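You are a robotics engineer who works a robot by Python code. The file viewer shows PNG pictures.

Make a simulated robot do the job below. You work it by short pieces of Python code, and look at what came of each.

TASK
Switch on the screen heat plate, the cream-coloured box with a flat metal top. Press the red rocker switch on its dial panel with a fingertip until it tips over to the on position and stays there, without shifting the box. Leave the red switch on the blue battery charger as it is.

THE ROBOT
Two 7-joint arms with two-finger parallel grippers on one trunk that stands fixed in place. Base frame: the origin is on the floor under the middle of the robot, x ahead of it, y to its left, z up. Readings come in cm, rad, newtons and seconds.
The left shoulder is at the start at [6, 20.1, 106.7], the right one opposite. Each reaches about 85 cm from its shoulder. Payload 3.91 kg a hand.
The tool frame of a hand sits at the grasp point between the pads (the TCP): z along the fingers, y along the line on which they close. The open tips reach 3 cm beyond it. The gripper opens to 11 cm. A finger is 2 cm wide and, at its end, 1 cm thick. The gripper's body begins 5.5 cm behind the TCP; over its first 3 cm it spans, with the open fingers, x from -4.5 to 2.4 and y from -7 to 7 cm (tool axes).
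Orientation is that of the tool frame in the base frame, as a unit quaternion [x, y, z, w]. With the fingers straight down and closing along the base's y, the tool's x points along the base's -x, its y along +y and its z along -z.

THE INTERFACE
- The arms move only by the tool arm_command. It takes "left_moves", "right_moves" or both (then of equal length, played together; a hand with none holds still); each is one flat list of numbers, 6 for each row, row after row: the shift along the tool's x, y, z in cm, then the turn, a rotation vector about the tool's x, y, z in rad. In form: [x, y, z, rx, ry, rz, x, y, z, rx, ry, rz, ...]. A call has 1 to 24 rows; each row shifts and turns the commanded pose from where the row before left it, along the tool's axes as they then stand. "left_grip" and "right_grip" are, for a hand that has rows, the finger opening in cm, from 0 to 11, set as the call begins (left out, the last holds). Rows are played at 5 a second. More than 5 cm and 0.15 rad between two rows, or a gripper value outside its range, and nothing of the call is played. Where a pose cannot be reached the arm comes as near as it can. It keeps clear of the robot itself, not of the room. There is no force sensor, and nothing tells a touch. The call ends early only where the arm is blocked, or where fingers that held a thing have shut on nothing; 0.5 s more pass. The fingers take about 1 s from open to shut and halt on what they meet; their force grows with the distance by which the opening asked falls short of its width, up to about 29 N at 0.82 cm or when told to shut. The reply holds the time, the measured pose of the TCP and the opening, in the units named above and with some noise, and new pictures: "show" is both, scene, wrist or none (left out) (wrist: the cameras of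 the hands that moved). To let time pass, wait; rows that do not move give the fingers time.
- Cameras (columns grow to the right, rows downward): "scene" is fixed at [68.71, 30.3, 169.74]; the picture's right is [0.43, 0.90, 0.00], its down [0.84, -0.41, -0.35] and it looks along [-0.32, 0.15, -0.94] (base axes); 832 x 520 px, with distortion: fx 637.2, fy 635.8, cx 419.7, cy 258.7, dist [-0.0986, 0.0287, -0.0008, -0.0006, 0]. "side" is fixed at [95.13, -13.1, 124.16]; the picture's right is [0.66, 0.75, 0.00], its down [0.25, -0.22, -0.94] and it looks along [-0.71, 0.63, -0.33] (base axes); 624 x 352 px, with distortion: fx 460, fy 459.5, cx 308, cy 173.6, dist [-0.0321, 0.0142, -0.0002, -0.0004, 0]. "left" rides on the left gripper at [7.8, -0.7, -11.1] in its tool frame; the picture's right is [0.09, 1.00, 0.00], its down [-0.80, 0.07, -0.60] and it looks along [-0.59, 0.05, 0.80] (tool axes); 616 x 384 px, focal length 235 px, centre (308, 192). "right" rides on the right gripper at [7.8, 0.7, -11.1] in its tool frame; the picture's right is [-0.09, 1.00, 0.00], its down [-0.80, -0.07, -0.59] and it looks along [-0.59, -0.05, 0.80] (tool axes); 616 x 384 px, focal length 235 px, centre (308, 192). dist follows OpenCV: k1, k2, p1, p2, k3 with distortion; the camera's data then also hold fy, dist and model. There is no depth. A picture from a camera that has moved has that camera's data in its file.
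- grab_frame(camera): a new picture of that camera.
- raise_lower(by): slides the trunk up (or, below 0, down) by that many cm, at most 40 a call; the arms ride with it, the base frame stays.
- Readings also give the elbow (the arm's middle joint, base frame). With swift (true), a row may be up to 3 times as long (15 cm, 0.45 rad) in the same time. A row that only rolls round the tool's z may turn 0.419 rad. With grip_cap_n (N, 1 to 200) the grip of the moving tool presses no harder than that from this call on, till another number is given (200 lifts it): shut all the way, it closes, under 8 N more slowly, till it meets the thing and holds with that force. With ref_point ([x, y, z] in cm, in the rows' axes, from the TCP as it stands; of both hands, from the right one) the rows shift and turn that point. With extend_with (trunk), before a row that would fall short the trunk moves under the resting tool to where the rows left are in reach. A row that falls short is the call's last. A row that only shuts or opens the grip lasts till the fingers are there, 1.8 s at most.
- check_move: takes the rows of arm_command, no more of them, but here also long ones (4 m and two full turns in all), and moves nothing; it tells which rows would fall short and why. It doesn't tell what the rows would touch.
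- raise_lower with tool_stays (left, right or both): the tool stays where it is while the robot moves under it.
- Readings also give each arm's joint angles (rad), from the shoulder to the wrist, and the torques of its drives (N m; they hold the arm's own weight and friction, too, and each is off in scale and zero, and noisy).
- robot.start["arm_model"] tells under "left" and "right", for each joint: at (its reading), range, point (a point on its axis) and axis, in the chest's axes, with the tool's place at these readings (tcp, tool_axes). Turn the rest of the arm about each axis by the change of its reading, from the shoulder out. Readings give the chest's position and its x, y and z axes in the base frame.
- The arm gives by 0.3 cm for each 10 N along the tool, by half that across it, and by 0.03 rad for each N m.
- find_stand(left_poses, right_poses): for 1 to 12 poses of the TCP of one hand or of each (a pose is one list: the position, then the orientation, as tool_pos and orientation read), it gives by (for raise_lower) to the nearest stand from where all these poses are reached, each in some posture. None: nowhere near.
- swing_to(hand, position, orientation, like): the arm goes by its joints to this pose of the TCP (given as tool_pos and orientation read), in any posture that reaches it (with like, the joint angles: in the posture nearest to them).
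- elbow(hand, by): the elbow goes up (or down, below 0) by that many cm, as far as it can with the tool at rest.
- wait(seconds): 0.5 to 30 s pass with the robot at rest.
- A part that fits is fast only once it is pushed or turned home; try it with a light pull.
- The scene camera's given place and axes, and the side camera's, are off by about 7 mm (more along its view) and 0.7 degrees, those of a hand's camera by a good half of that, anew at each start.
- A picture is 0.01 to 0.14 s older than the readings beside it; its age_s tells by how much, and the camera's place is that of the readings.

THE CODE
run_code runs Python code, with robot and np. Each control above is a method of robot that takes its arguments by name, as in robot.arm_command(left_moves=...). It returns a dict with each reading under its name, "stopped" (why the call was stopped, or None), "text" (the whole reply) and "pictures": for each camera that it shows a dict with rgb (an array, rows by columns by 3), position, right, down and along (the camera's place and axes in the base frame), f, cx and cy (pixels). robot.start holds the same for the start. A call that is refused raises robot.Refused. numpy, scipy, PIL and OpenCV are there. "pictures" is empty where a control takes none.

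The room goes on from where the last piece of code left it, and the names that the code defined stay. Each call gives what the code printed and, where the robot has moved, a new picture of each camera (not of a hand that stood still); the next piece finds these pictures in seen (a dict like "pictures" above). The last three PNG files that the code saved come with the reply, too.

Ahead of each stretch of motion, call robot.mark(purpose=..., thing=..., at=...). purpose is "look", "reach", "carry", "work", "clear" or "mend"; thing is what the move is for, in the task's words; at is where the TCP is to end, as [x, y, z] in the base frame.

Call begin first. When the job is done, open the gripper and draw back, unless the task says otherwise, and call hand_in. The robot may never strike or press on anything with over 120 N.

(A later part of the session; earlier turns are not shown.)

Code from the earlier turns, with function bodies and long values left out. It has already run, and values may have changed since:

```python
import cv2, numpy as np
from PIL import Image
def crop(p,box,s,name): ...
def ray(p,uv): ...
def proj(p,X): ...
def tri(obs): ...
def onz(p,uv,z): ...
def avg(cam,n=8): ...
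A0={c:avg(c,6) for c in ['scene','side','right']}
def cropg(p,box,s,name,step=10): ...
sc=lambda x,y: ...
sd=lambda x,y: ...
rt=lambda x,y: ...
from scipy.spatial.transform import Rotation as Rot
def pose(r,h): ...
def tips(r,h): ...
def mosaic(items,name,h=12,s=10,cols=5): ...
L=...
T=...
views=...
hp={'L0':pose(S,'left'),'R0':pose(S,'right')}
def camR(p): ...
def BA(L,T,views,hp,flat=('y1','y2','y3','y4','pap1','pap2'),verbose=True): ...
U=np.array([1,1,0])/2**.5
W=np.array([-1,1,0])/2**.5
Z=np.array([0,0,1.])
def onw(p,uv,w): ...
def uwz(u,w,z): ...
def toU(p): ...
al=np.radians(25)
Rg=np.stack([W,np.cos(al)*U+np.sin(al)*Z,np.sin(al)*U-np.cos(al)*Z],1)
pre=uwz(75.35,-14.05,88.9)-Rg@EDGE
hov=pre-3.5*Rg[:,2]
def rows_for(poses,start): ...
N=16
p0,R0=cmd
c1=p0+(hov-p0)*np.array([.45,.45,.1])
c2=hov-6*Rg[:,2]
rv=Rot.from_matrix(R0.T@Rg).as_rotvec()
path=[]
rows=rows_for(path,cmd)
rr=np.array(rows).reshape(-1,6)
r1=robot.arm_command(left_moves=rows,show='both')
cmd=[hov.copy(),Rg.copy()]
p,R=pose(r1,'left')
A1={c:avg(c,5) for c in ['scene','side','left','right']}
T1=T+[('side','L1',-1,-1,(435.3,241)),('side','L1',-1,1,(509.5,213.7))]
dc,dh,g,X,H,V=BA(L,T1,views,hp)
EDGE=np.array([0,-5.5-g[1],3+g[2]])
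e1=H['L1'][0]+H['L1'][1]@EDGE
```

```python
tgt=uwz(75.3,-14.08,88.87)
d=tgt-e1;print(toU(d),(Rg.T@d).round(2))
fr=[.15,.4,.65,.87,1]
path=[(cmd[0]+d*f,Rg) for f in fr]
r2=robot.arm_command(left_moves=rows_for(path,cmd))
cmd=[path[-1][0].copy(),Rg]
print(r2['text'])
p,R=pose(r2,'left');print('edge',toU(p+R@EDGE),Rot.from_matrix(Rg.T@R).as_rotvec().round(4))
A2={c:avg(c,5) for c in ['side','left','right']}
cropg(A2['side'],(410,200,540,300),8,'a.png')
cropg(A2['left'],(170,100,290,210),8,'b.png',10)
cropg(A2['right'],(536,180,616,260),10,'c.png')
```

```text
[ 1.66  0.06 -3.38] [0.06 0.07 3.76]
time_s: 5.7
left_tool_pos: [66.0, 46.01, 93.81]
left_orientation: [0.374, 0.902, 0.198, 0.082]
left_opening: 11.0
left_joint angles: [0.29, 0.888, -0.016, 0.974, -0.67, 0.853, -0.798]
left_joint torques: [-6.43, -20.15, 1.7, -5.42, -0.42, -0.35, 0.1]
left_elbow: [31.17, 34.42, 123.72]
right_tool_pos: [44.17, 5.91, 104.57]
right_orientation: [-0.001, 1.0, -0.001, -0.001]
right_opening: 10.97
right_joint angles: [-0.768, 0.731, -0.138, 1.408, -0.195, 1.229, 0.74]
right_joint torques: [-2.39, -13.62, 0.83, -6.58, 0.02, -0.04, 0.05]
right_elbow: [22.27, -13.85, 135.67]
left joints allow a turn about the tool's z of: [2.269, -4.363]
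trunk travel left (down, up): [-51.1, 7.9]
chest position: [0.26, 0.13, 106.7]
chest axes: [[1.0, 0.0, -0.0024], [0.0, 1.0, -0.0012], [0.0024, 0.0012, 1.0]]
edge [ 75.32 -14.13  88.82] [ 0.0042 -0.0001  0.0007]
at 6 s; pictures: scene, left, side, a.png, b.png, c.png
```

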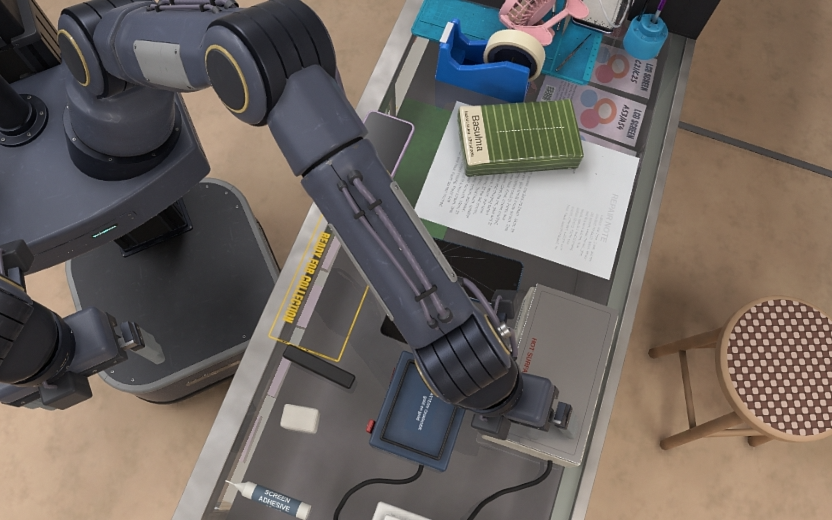

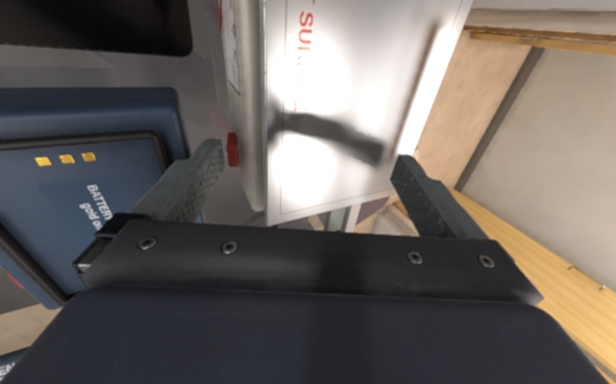

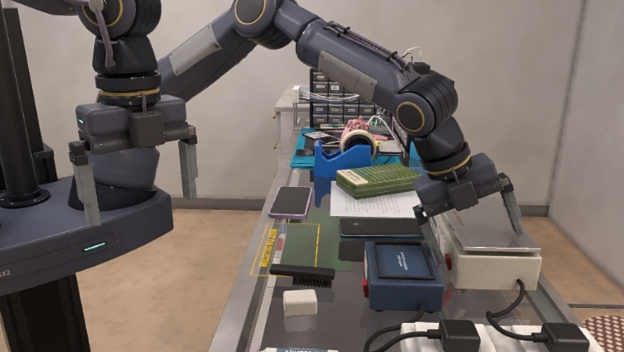

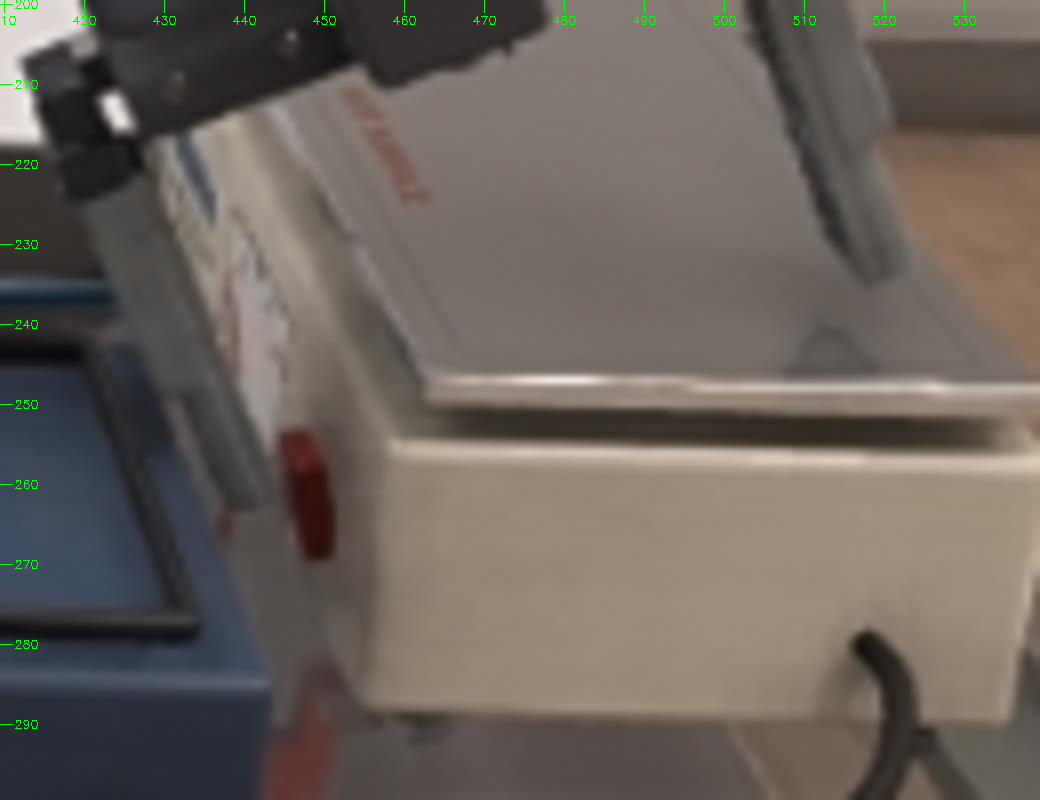

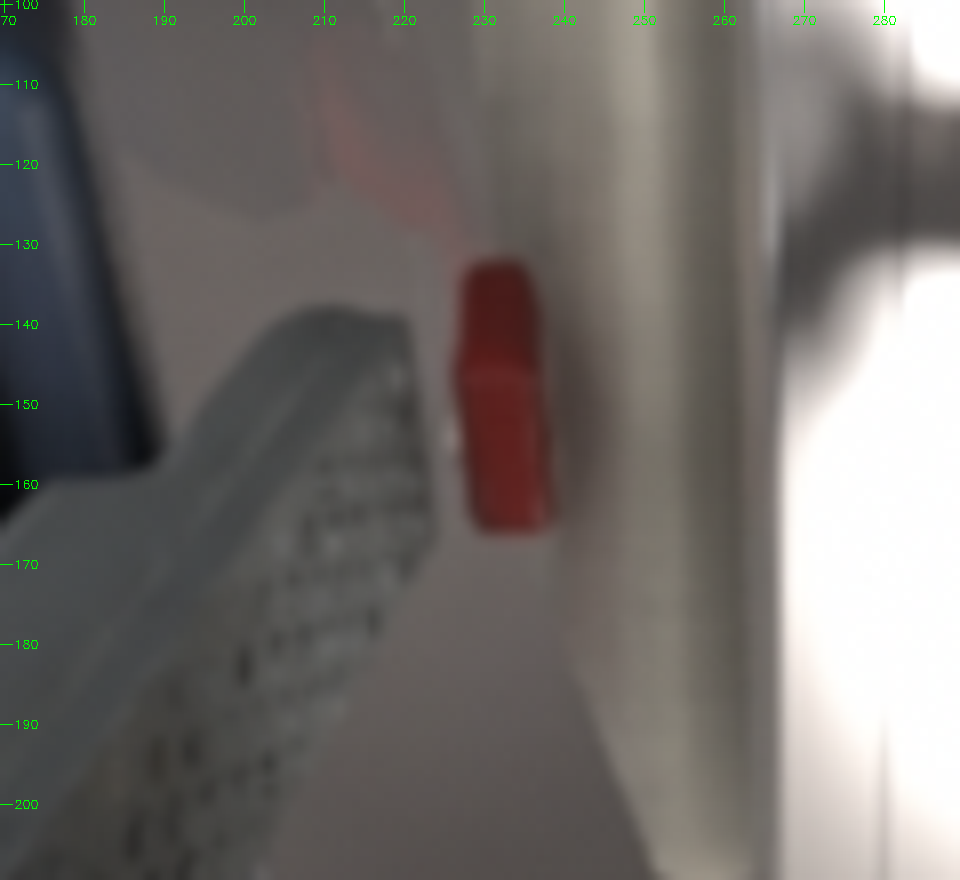

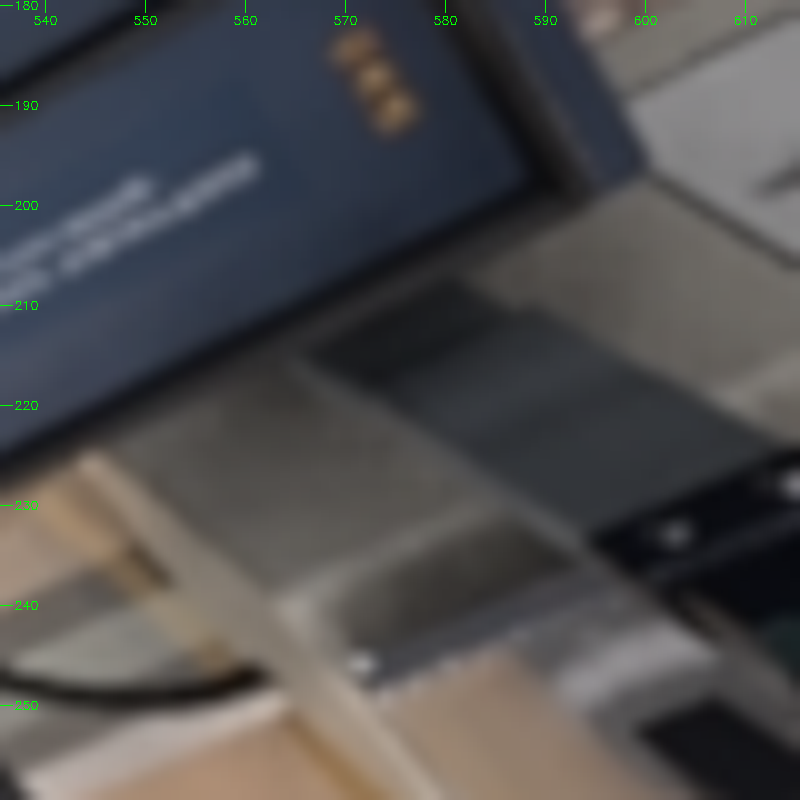

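```python
d=0.62*U+0.04*Z
robot.mark(purpose='work',thing='red rocker switch on the screen heat plate',at=[round(float(v),1) for v in p+d])
path=[(cmd[0]+d*f,Rg) for f in (.35,.6,.82,1)]
r3=robot.arm_command(left_moves=rows_for(path,cmd))
cmd=[path[-1][0].copy(),Rg]
print(r3['text'])
p,R=pose(r3,'left');print('edge',toU(p+R@EDGE),Rot.from_matrix(Rg.T@R).as_rotvec().round(4))
A3={c:avg(c,5) for c in ['side','left']}
cropg(A3['side'],(410,200,540,300),8,'a.png')
cropg(A3['left'],(170,100,290,210),8,'b.png',10)
cropg(A3['side'],(420,230,490,300),14,'c.png')
```

```text
time_s: 6.7
left_tool_pos: [66.28, 46.32, 94.16]
left_orientation: [0.375, 0.903, 0.196, 0.079]
left_opening: 11.0
left_joint angles: [0.297, 0.904, -0.005, 0.932, -0.66, 0.881, -0.822]
left_joint torques: [-5.63, -19.21, 1.85, -6.64, -0.5, -0.9, -0.02]
left_elbow: [31.33, 34.53, 123.74]
right_tool_pos: [44.14, 5.9, 104.58]
right_orientation: [-0.001, 1.0, -0.001, -0.001]
right_opening: 10.97
right_joint angles: [-0.768, 0.733, -0.138, 1.408, -0.195, 1.229, 0.74]
right_joint torques: [-2.27, -12.98, 0.89, -6.89, 0.02, -0.01, 0.04]
right_elbow: [22.23, -14.14, 135.46]
left joints allow a turn about the tool's z of: [2.269, -4.363]
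trunk travel left (down, up): [-51.1, 7.9]
chest position: [0.2, 0.1, 106.71]
chest axes: [[1.0, 0.0, -0.0019], [0.0, 1.0, -0.0008], [0.0019, 0.0008, 1.0]]
edge [ 75.71 -14.09  89.2 ] [0.0106 0.0036 0.0026]
at 7 s; pictures: scene, left, side, a.png, b.png, c.png
```

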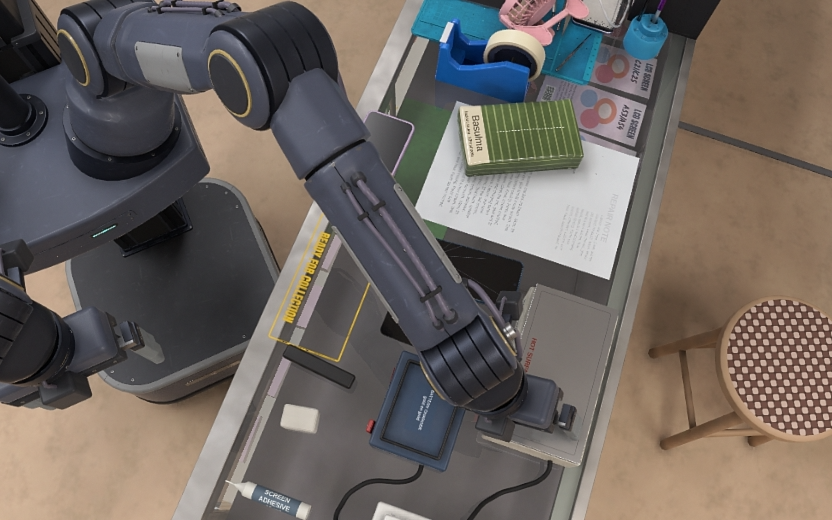

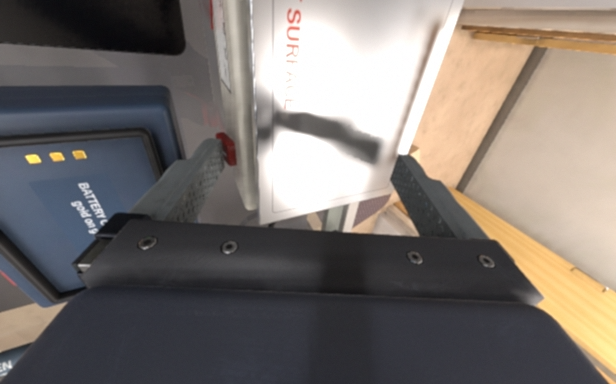

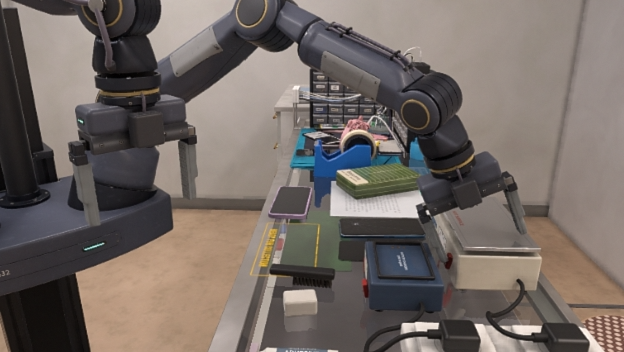

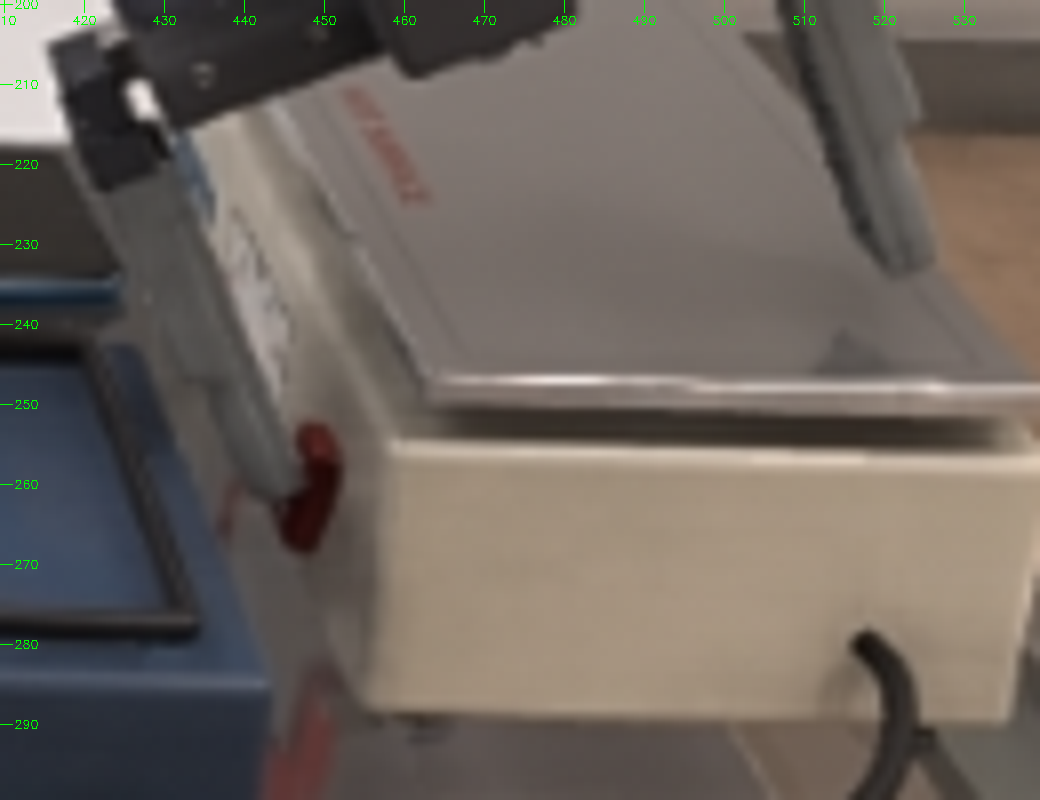

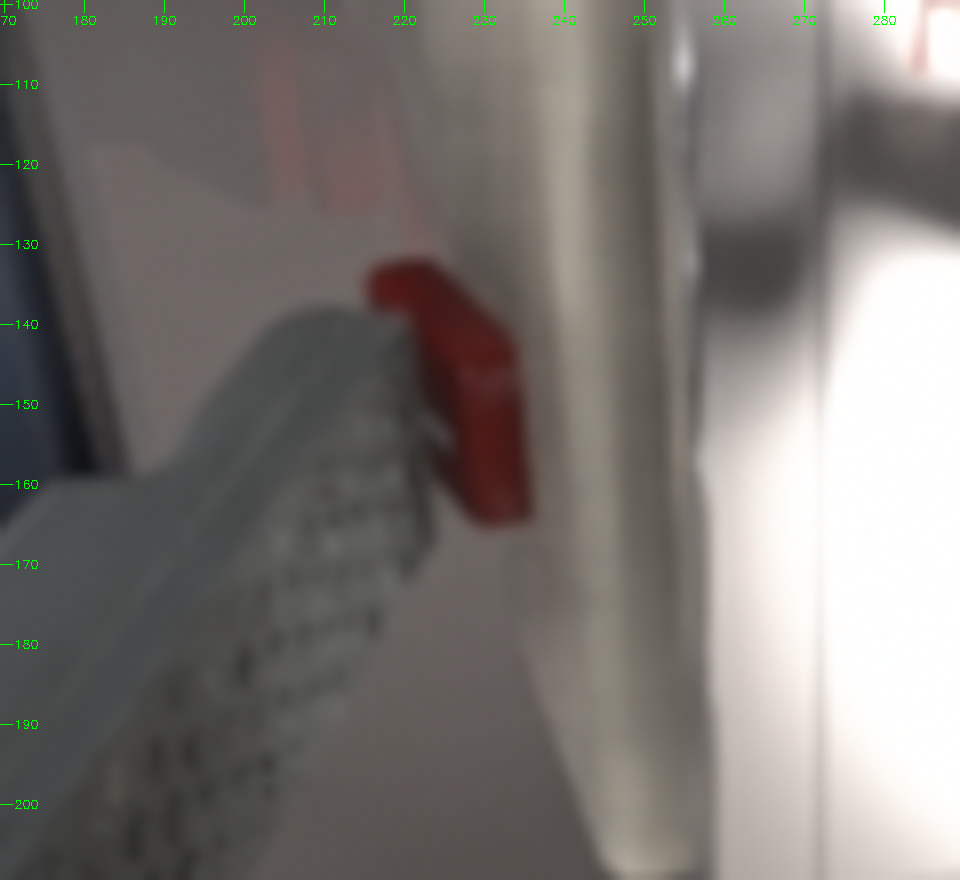

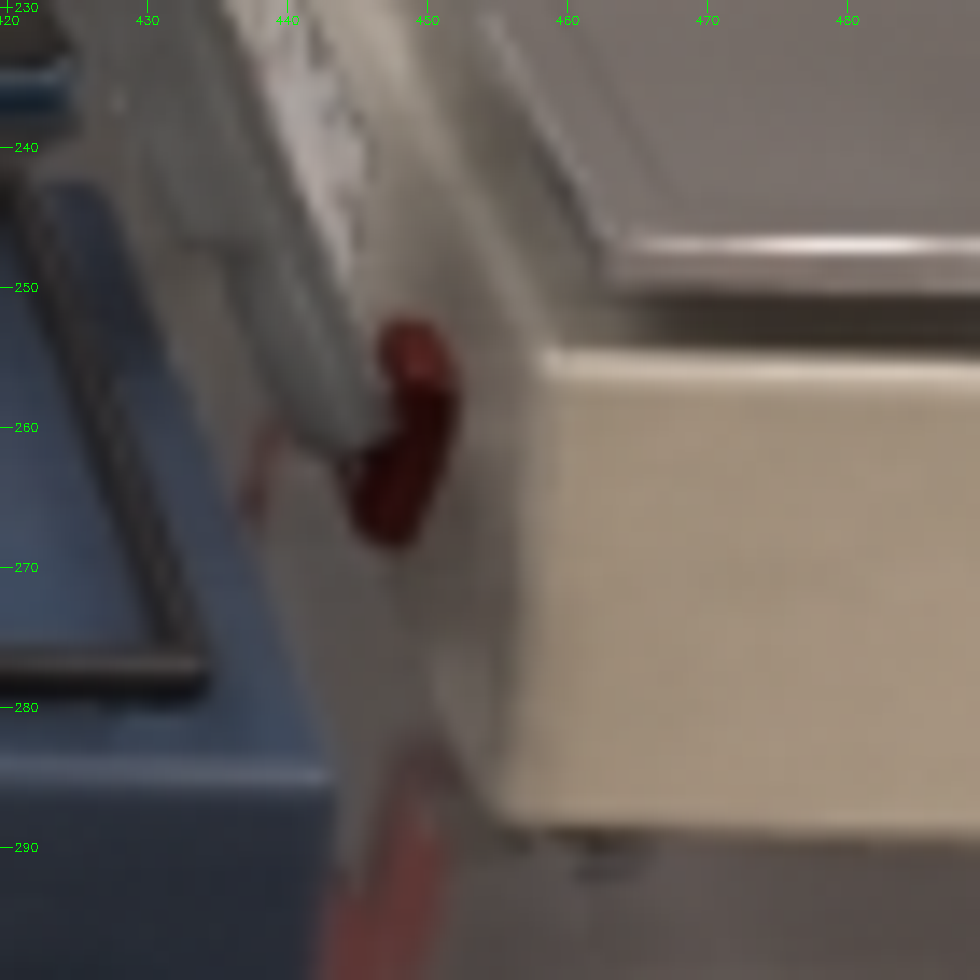

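```python
d=-14*Rg[:,2]
robot.mark(purpose='clear',thing='red rocker switch on the screen heat plate',at=[round(float(v),1) for v in p+d])
path=[(cmd[0]+d*f-0.25*U,Rg) for f in (.03,.12,.27,.46,.66,.83,.95,1)]
r4=robot.arm_command(left_moves=rows_for(path,cmd))
cmd=[path[-1][0].copy(),Rg]
print(r4['text'])
robot.wait(seconds=1)
A4={c:avg(c,5) for c in ['side','left','right','scene']}
def pair(c,box,s,name):
    a=[np.array(Image.fromarray(A[c]['rgb']).crop(box).resize(((box[2]-box[0])*s,(box[3]-box[1])*s),Image.BICUBIC)) for A in (A0,A4)]
    Image.fromarray(np.vstack(a)).save(name)
pair('side',(350,220,550,320),6,'a.png')
pair('right',(466,170,616,255),7,'b.png')
cropg(A4['left'],(140,0,400,170),4,'c.png',20)
```

```text
time_s: 8.8
left_tool_pos: [62.08, 42.24, 106.56]
left_orientation: [0.373, 0.902, 0.199, 0.082]
left_opening: 11.0
left_joint angles: [0.166, 0.618, -0.009, 1.103, -0.658, 1.044, -0.784]
left_joint torques: [-5.5, -16.52, 2.08, -6.14, -0.34, -0.23, 0.04]
left_elbow: [25.15, 32.45, 131.28]
right_tool_pos: [44.17, 5.92, 104.57]
right_orientation: [-0.001, 1.0, -0.001, -0.001]
right_opening: 10.97
right_joint angles: [-0.768, 0.733, -0.138, 1.408, -0.195, 1.229, 0.74]
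right_joint torques: [-2.49, -13.59, 0.76, -6.5, 0.01, -0.07, 0.04]
right_elbow: [22.23, -14.14, 135.46]
left joints allow a turn about the tool's z of: [2.269, -4.538]
trunk travel left (down, up): [-51.1, 7.9]
chest position: [0.23, 0.12, 106.7]
chest axes: [[1.0, 0.0, -0.0022], [0.0, 1.0, -0.0011], [0.0022, 0.0011, 1.0]]
at 10 s; pictures: scene, left, side, a.png, b.png, c.png
```

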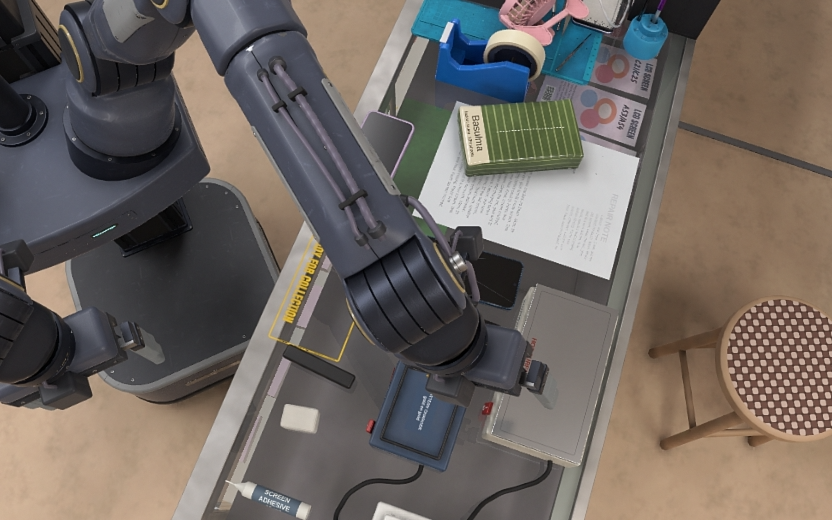

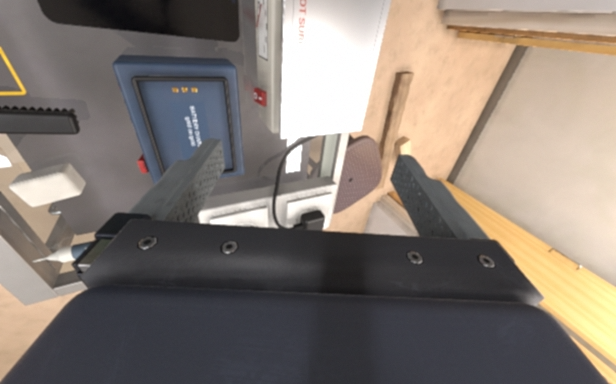

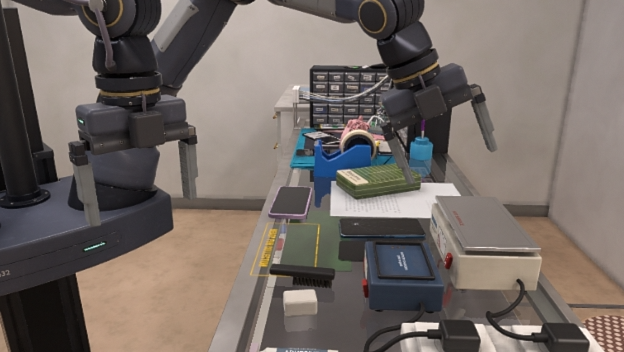

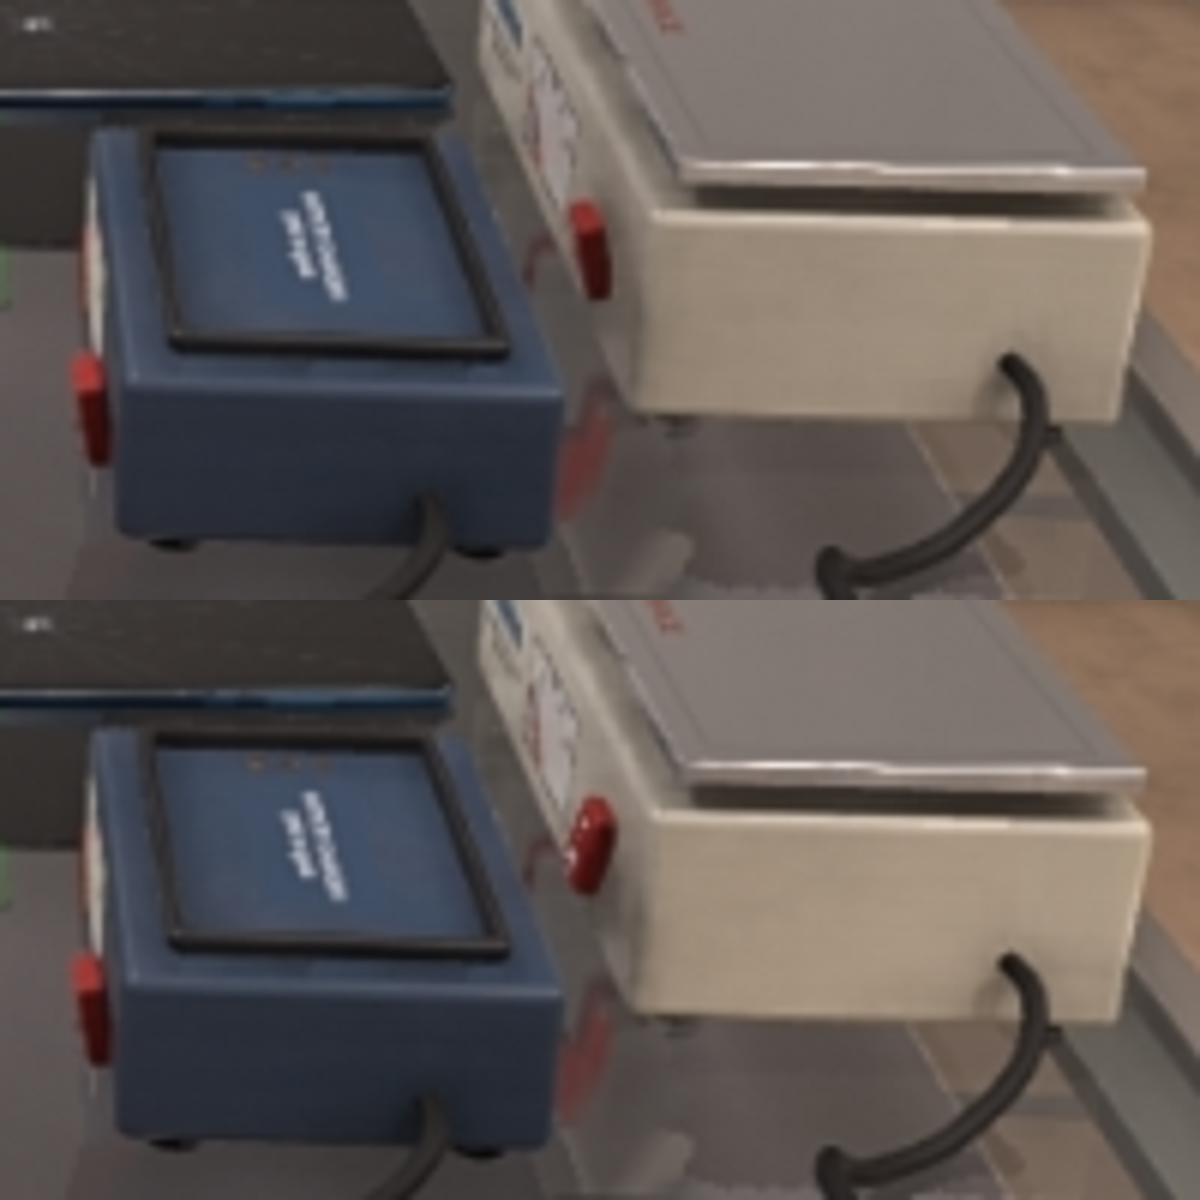

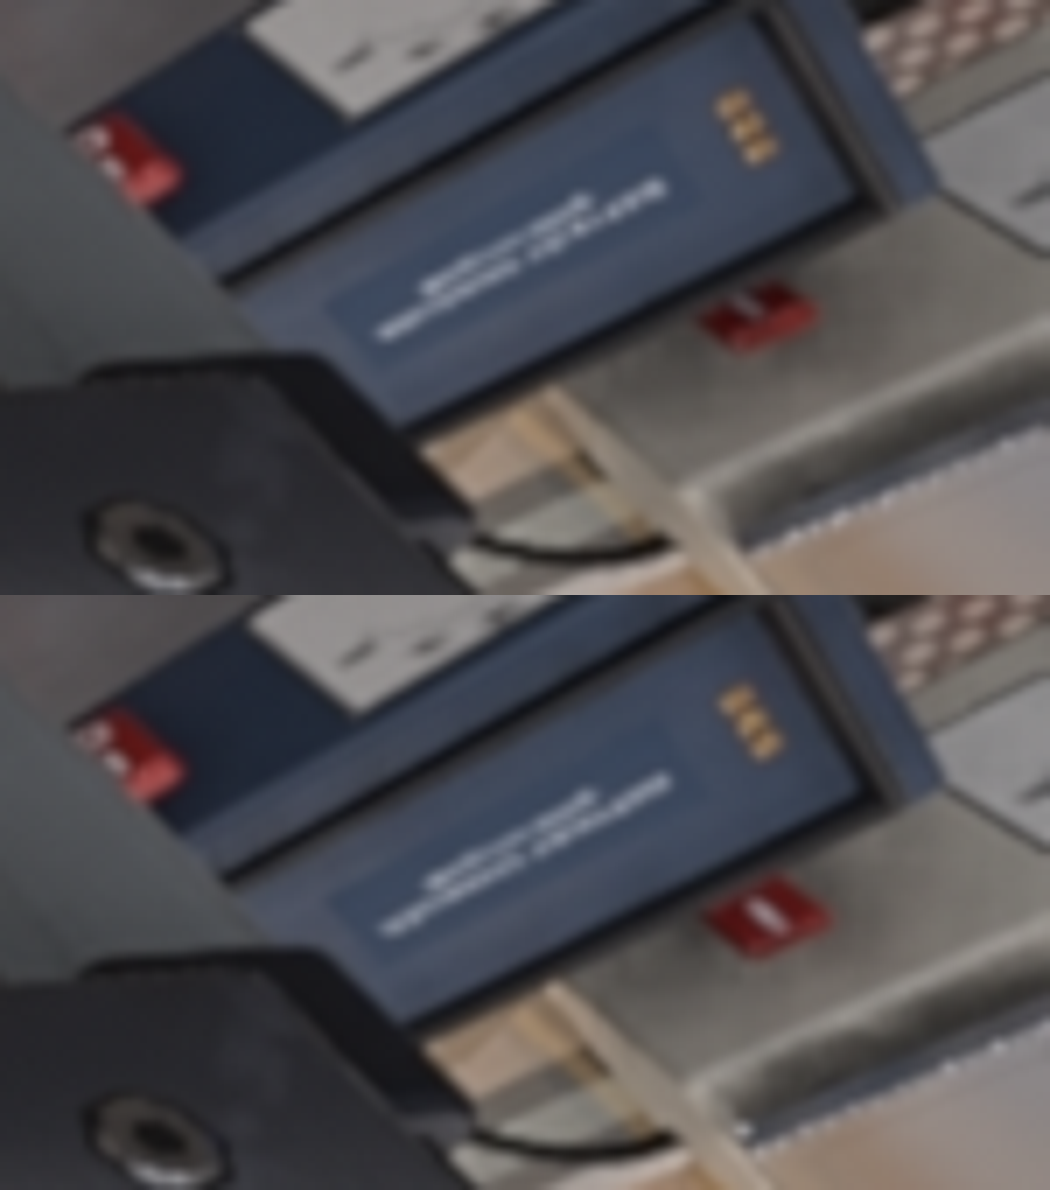

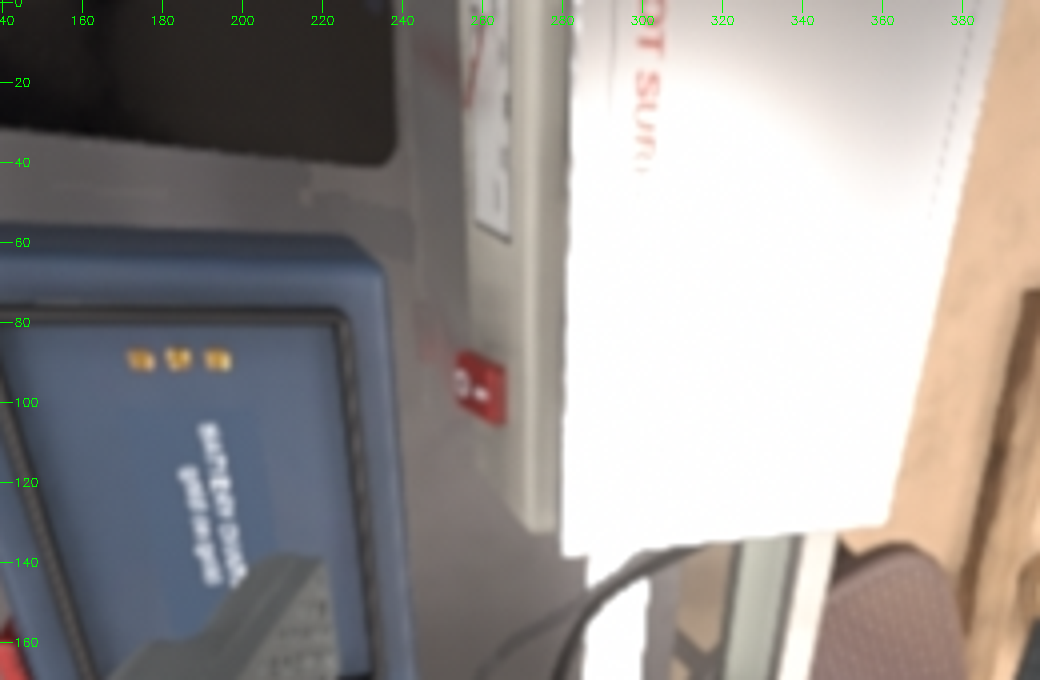

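```python
def shift(c,box):
    a,b=[cv2.cvtColor(A[c]['rgb'],cv2.COLOR_RGB2GRAY)[box[1]:box[3],box[0]:box[2]].astype(np.float32) for A in (A0,A4)]
    M=np.eye(2,3,dtype=np.float32)
    cc,M=cv2.findTransformECC(a,b,M,cv2.MOTION_TRANSLATION);return M[:,2].round(2),round(cc,3)
print('heat plate',shift('side',(456,240,550,295)),shift('scene',(478,425,590,470)))
print('charger',shift('side',(358,268,444,315)),shift('scene',(362,415,450,475)))
print('reference',shift('side',(265,260,340,320)),shift('scene',(270,340,330,440)))
```

```text
heat plate (array([-0.03, -0.  ], dtype=float32), 0.985) (array([-0.14,  0.34], dtype=float32), 0.967)
charger (array([0.02, 0.  ], dtype=float32), 0.998) (array([ 0.03, -0.03], dtype=float32), 0.998)
reference (array([-0.01, -0.01], dtype=float32), 0.999) (array([ 0.01, -0.01], dtype=float32), 1.0)
at 10 s; pictures: none, as the robot has not moved
```

Request:
hand_in()

```text
Handed in.
```

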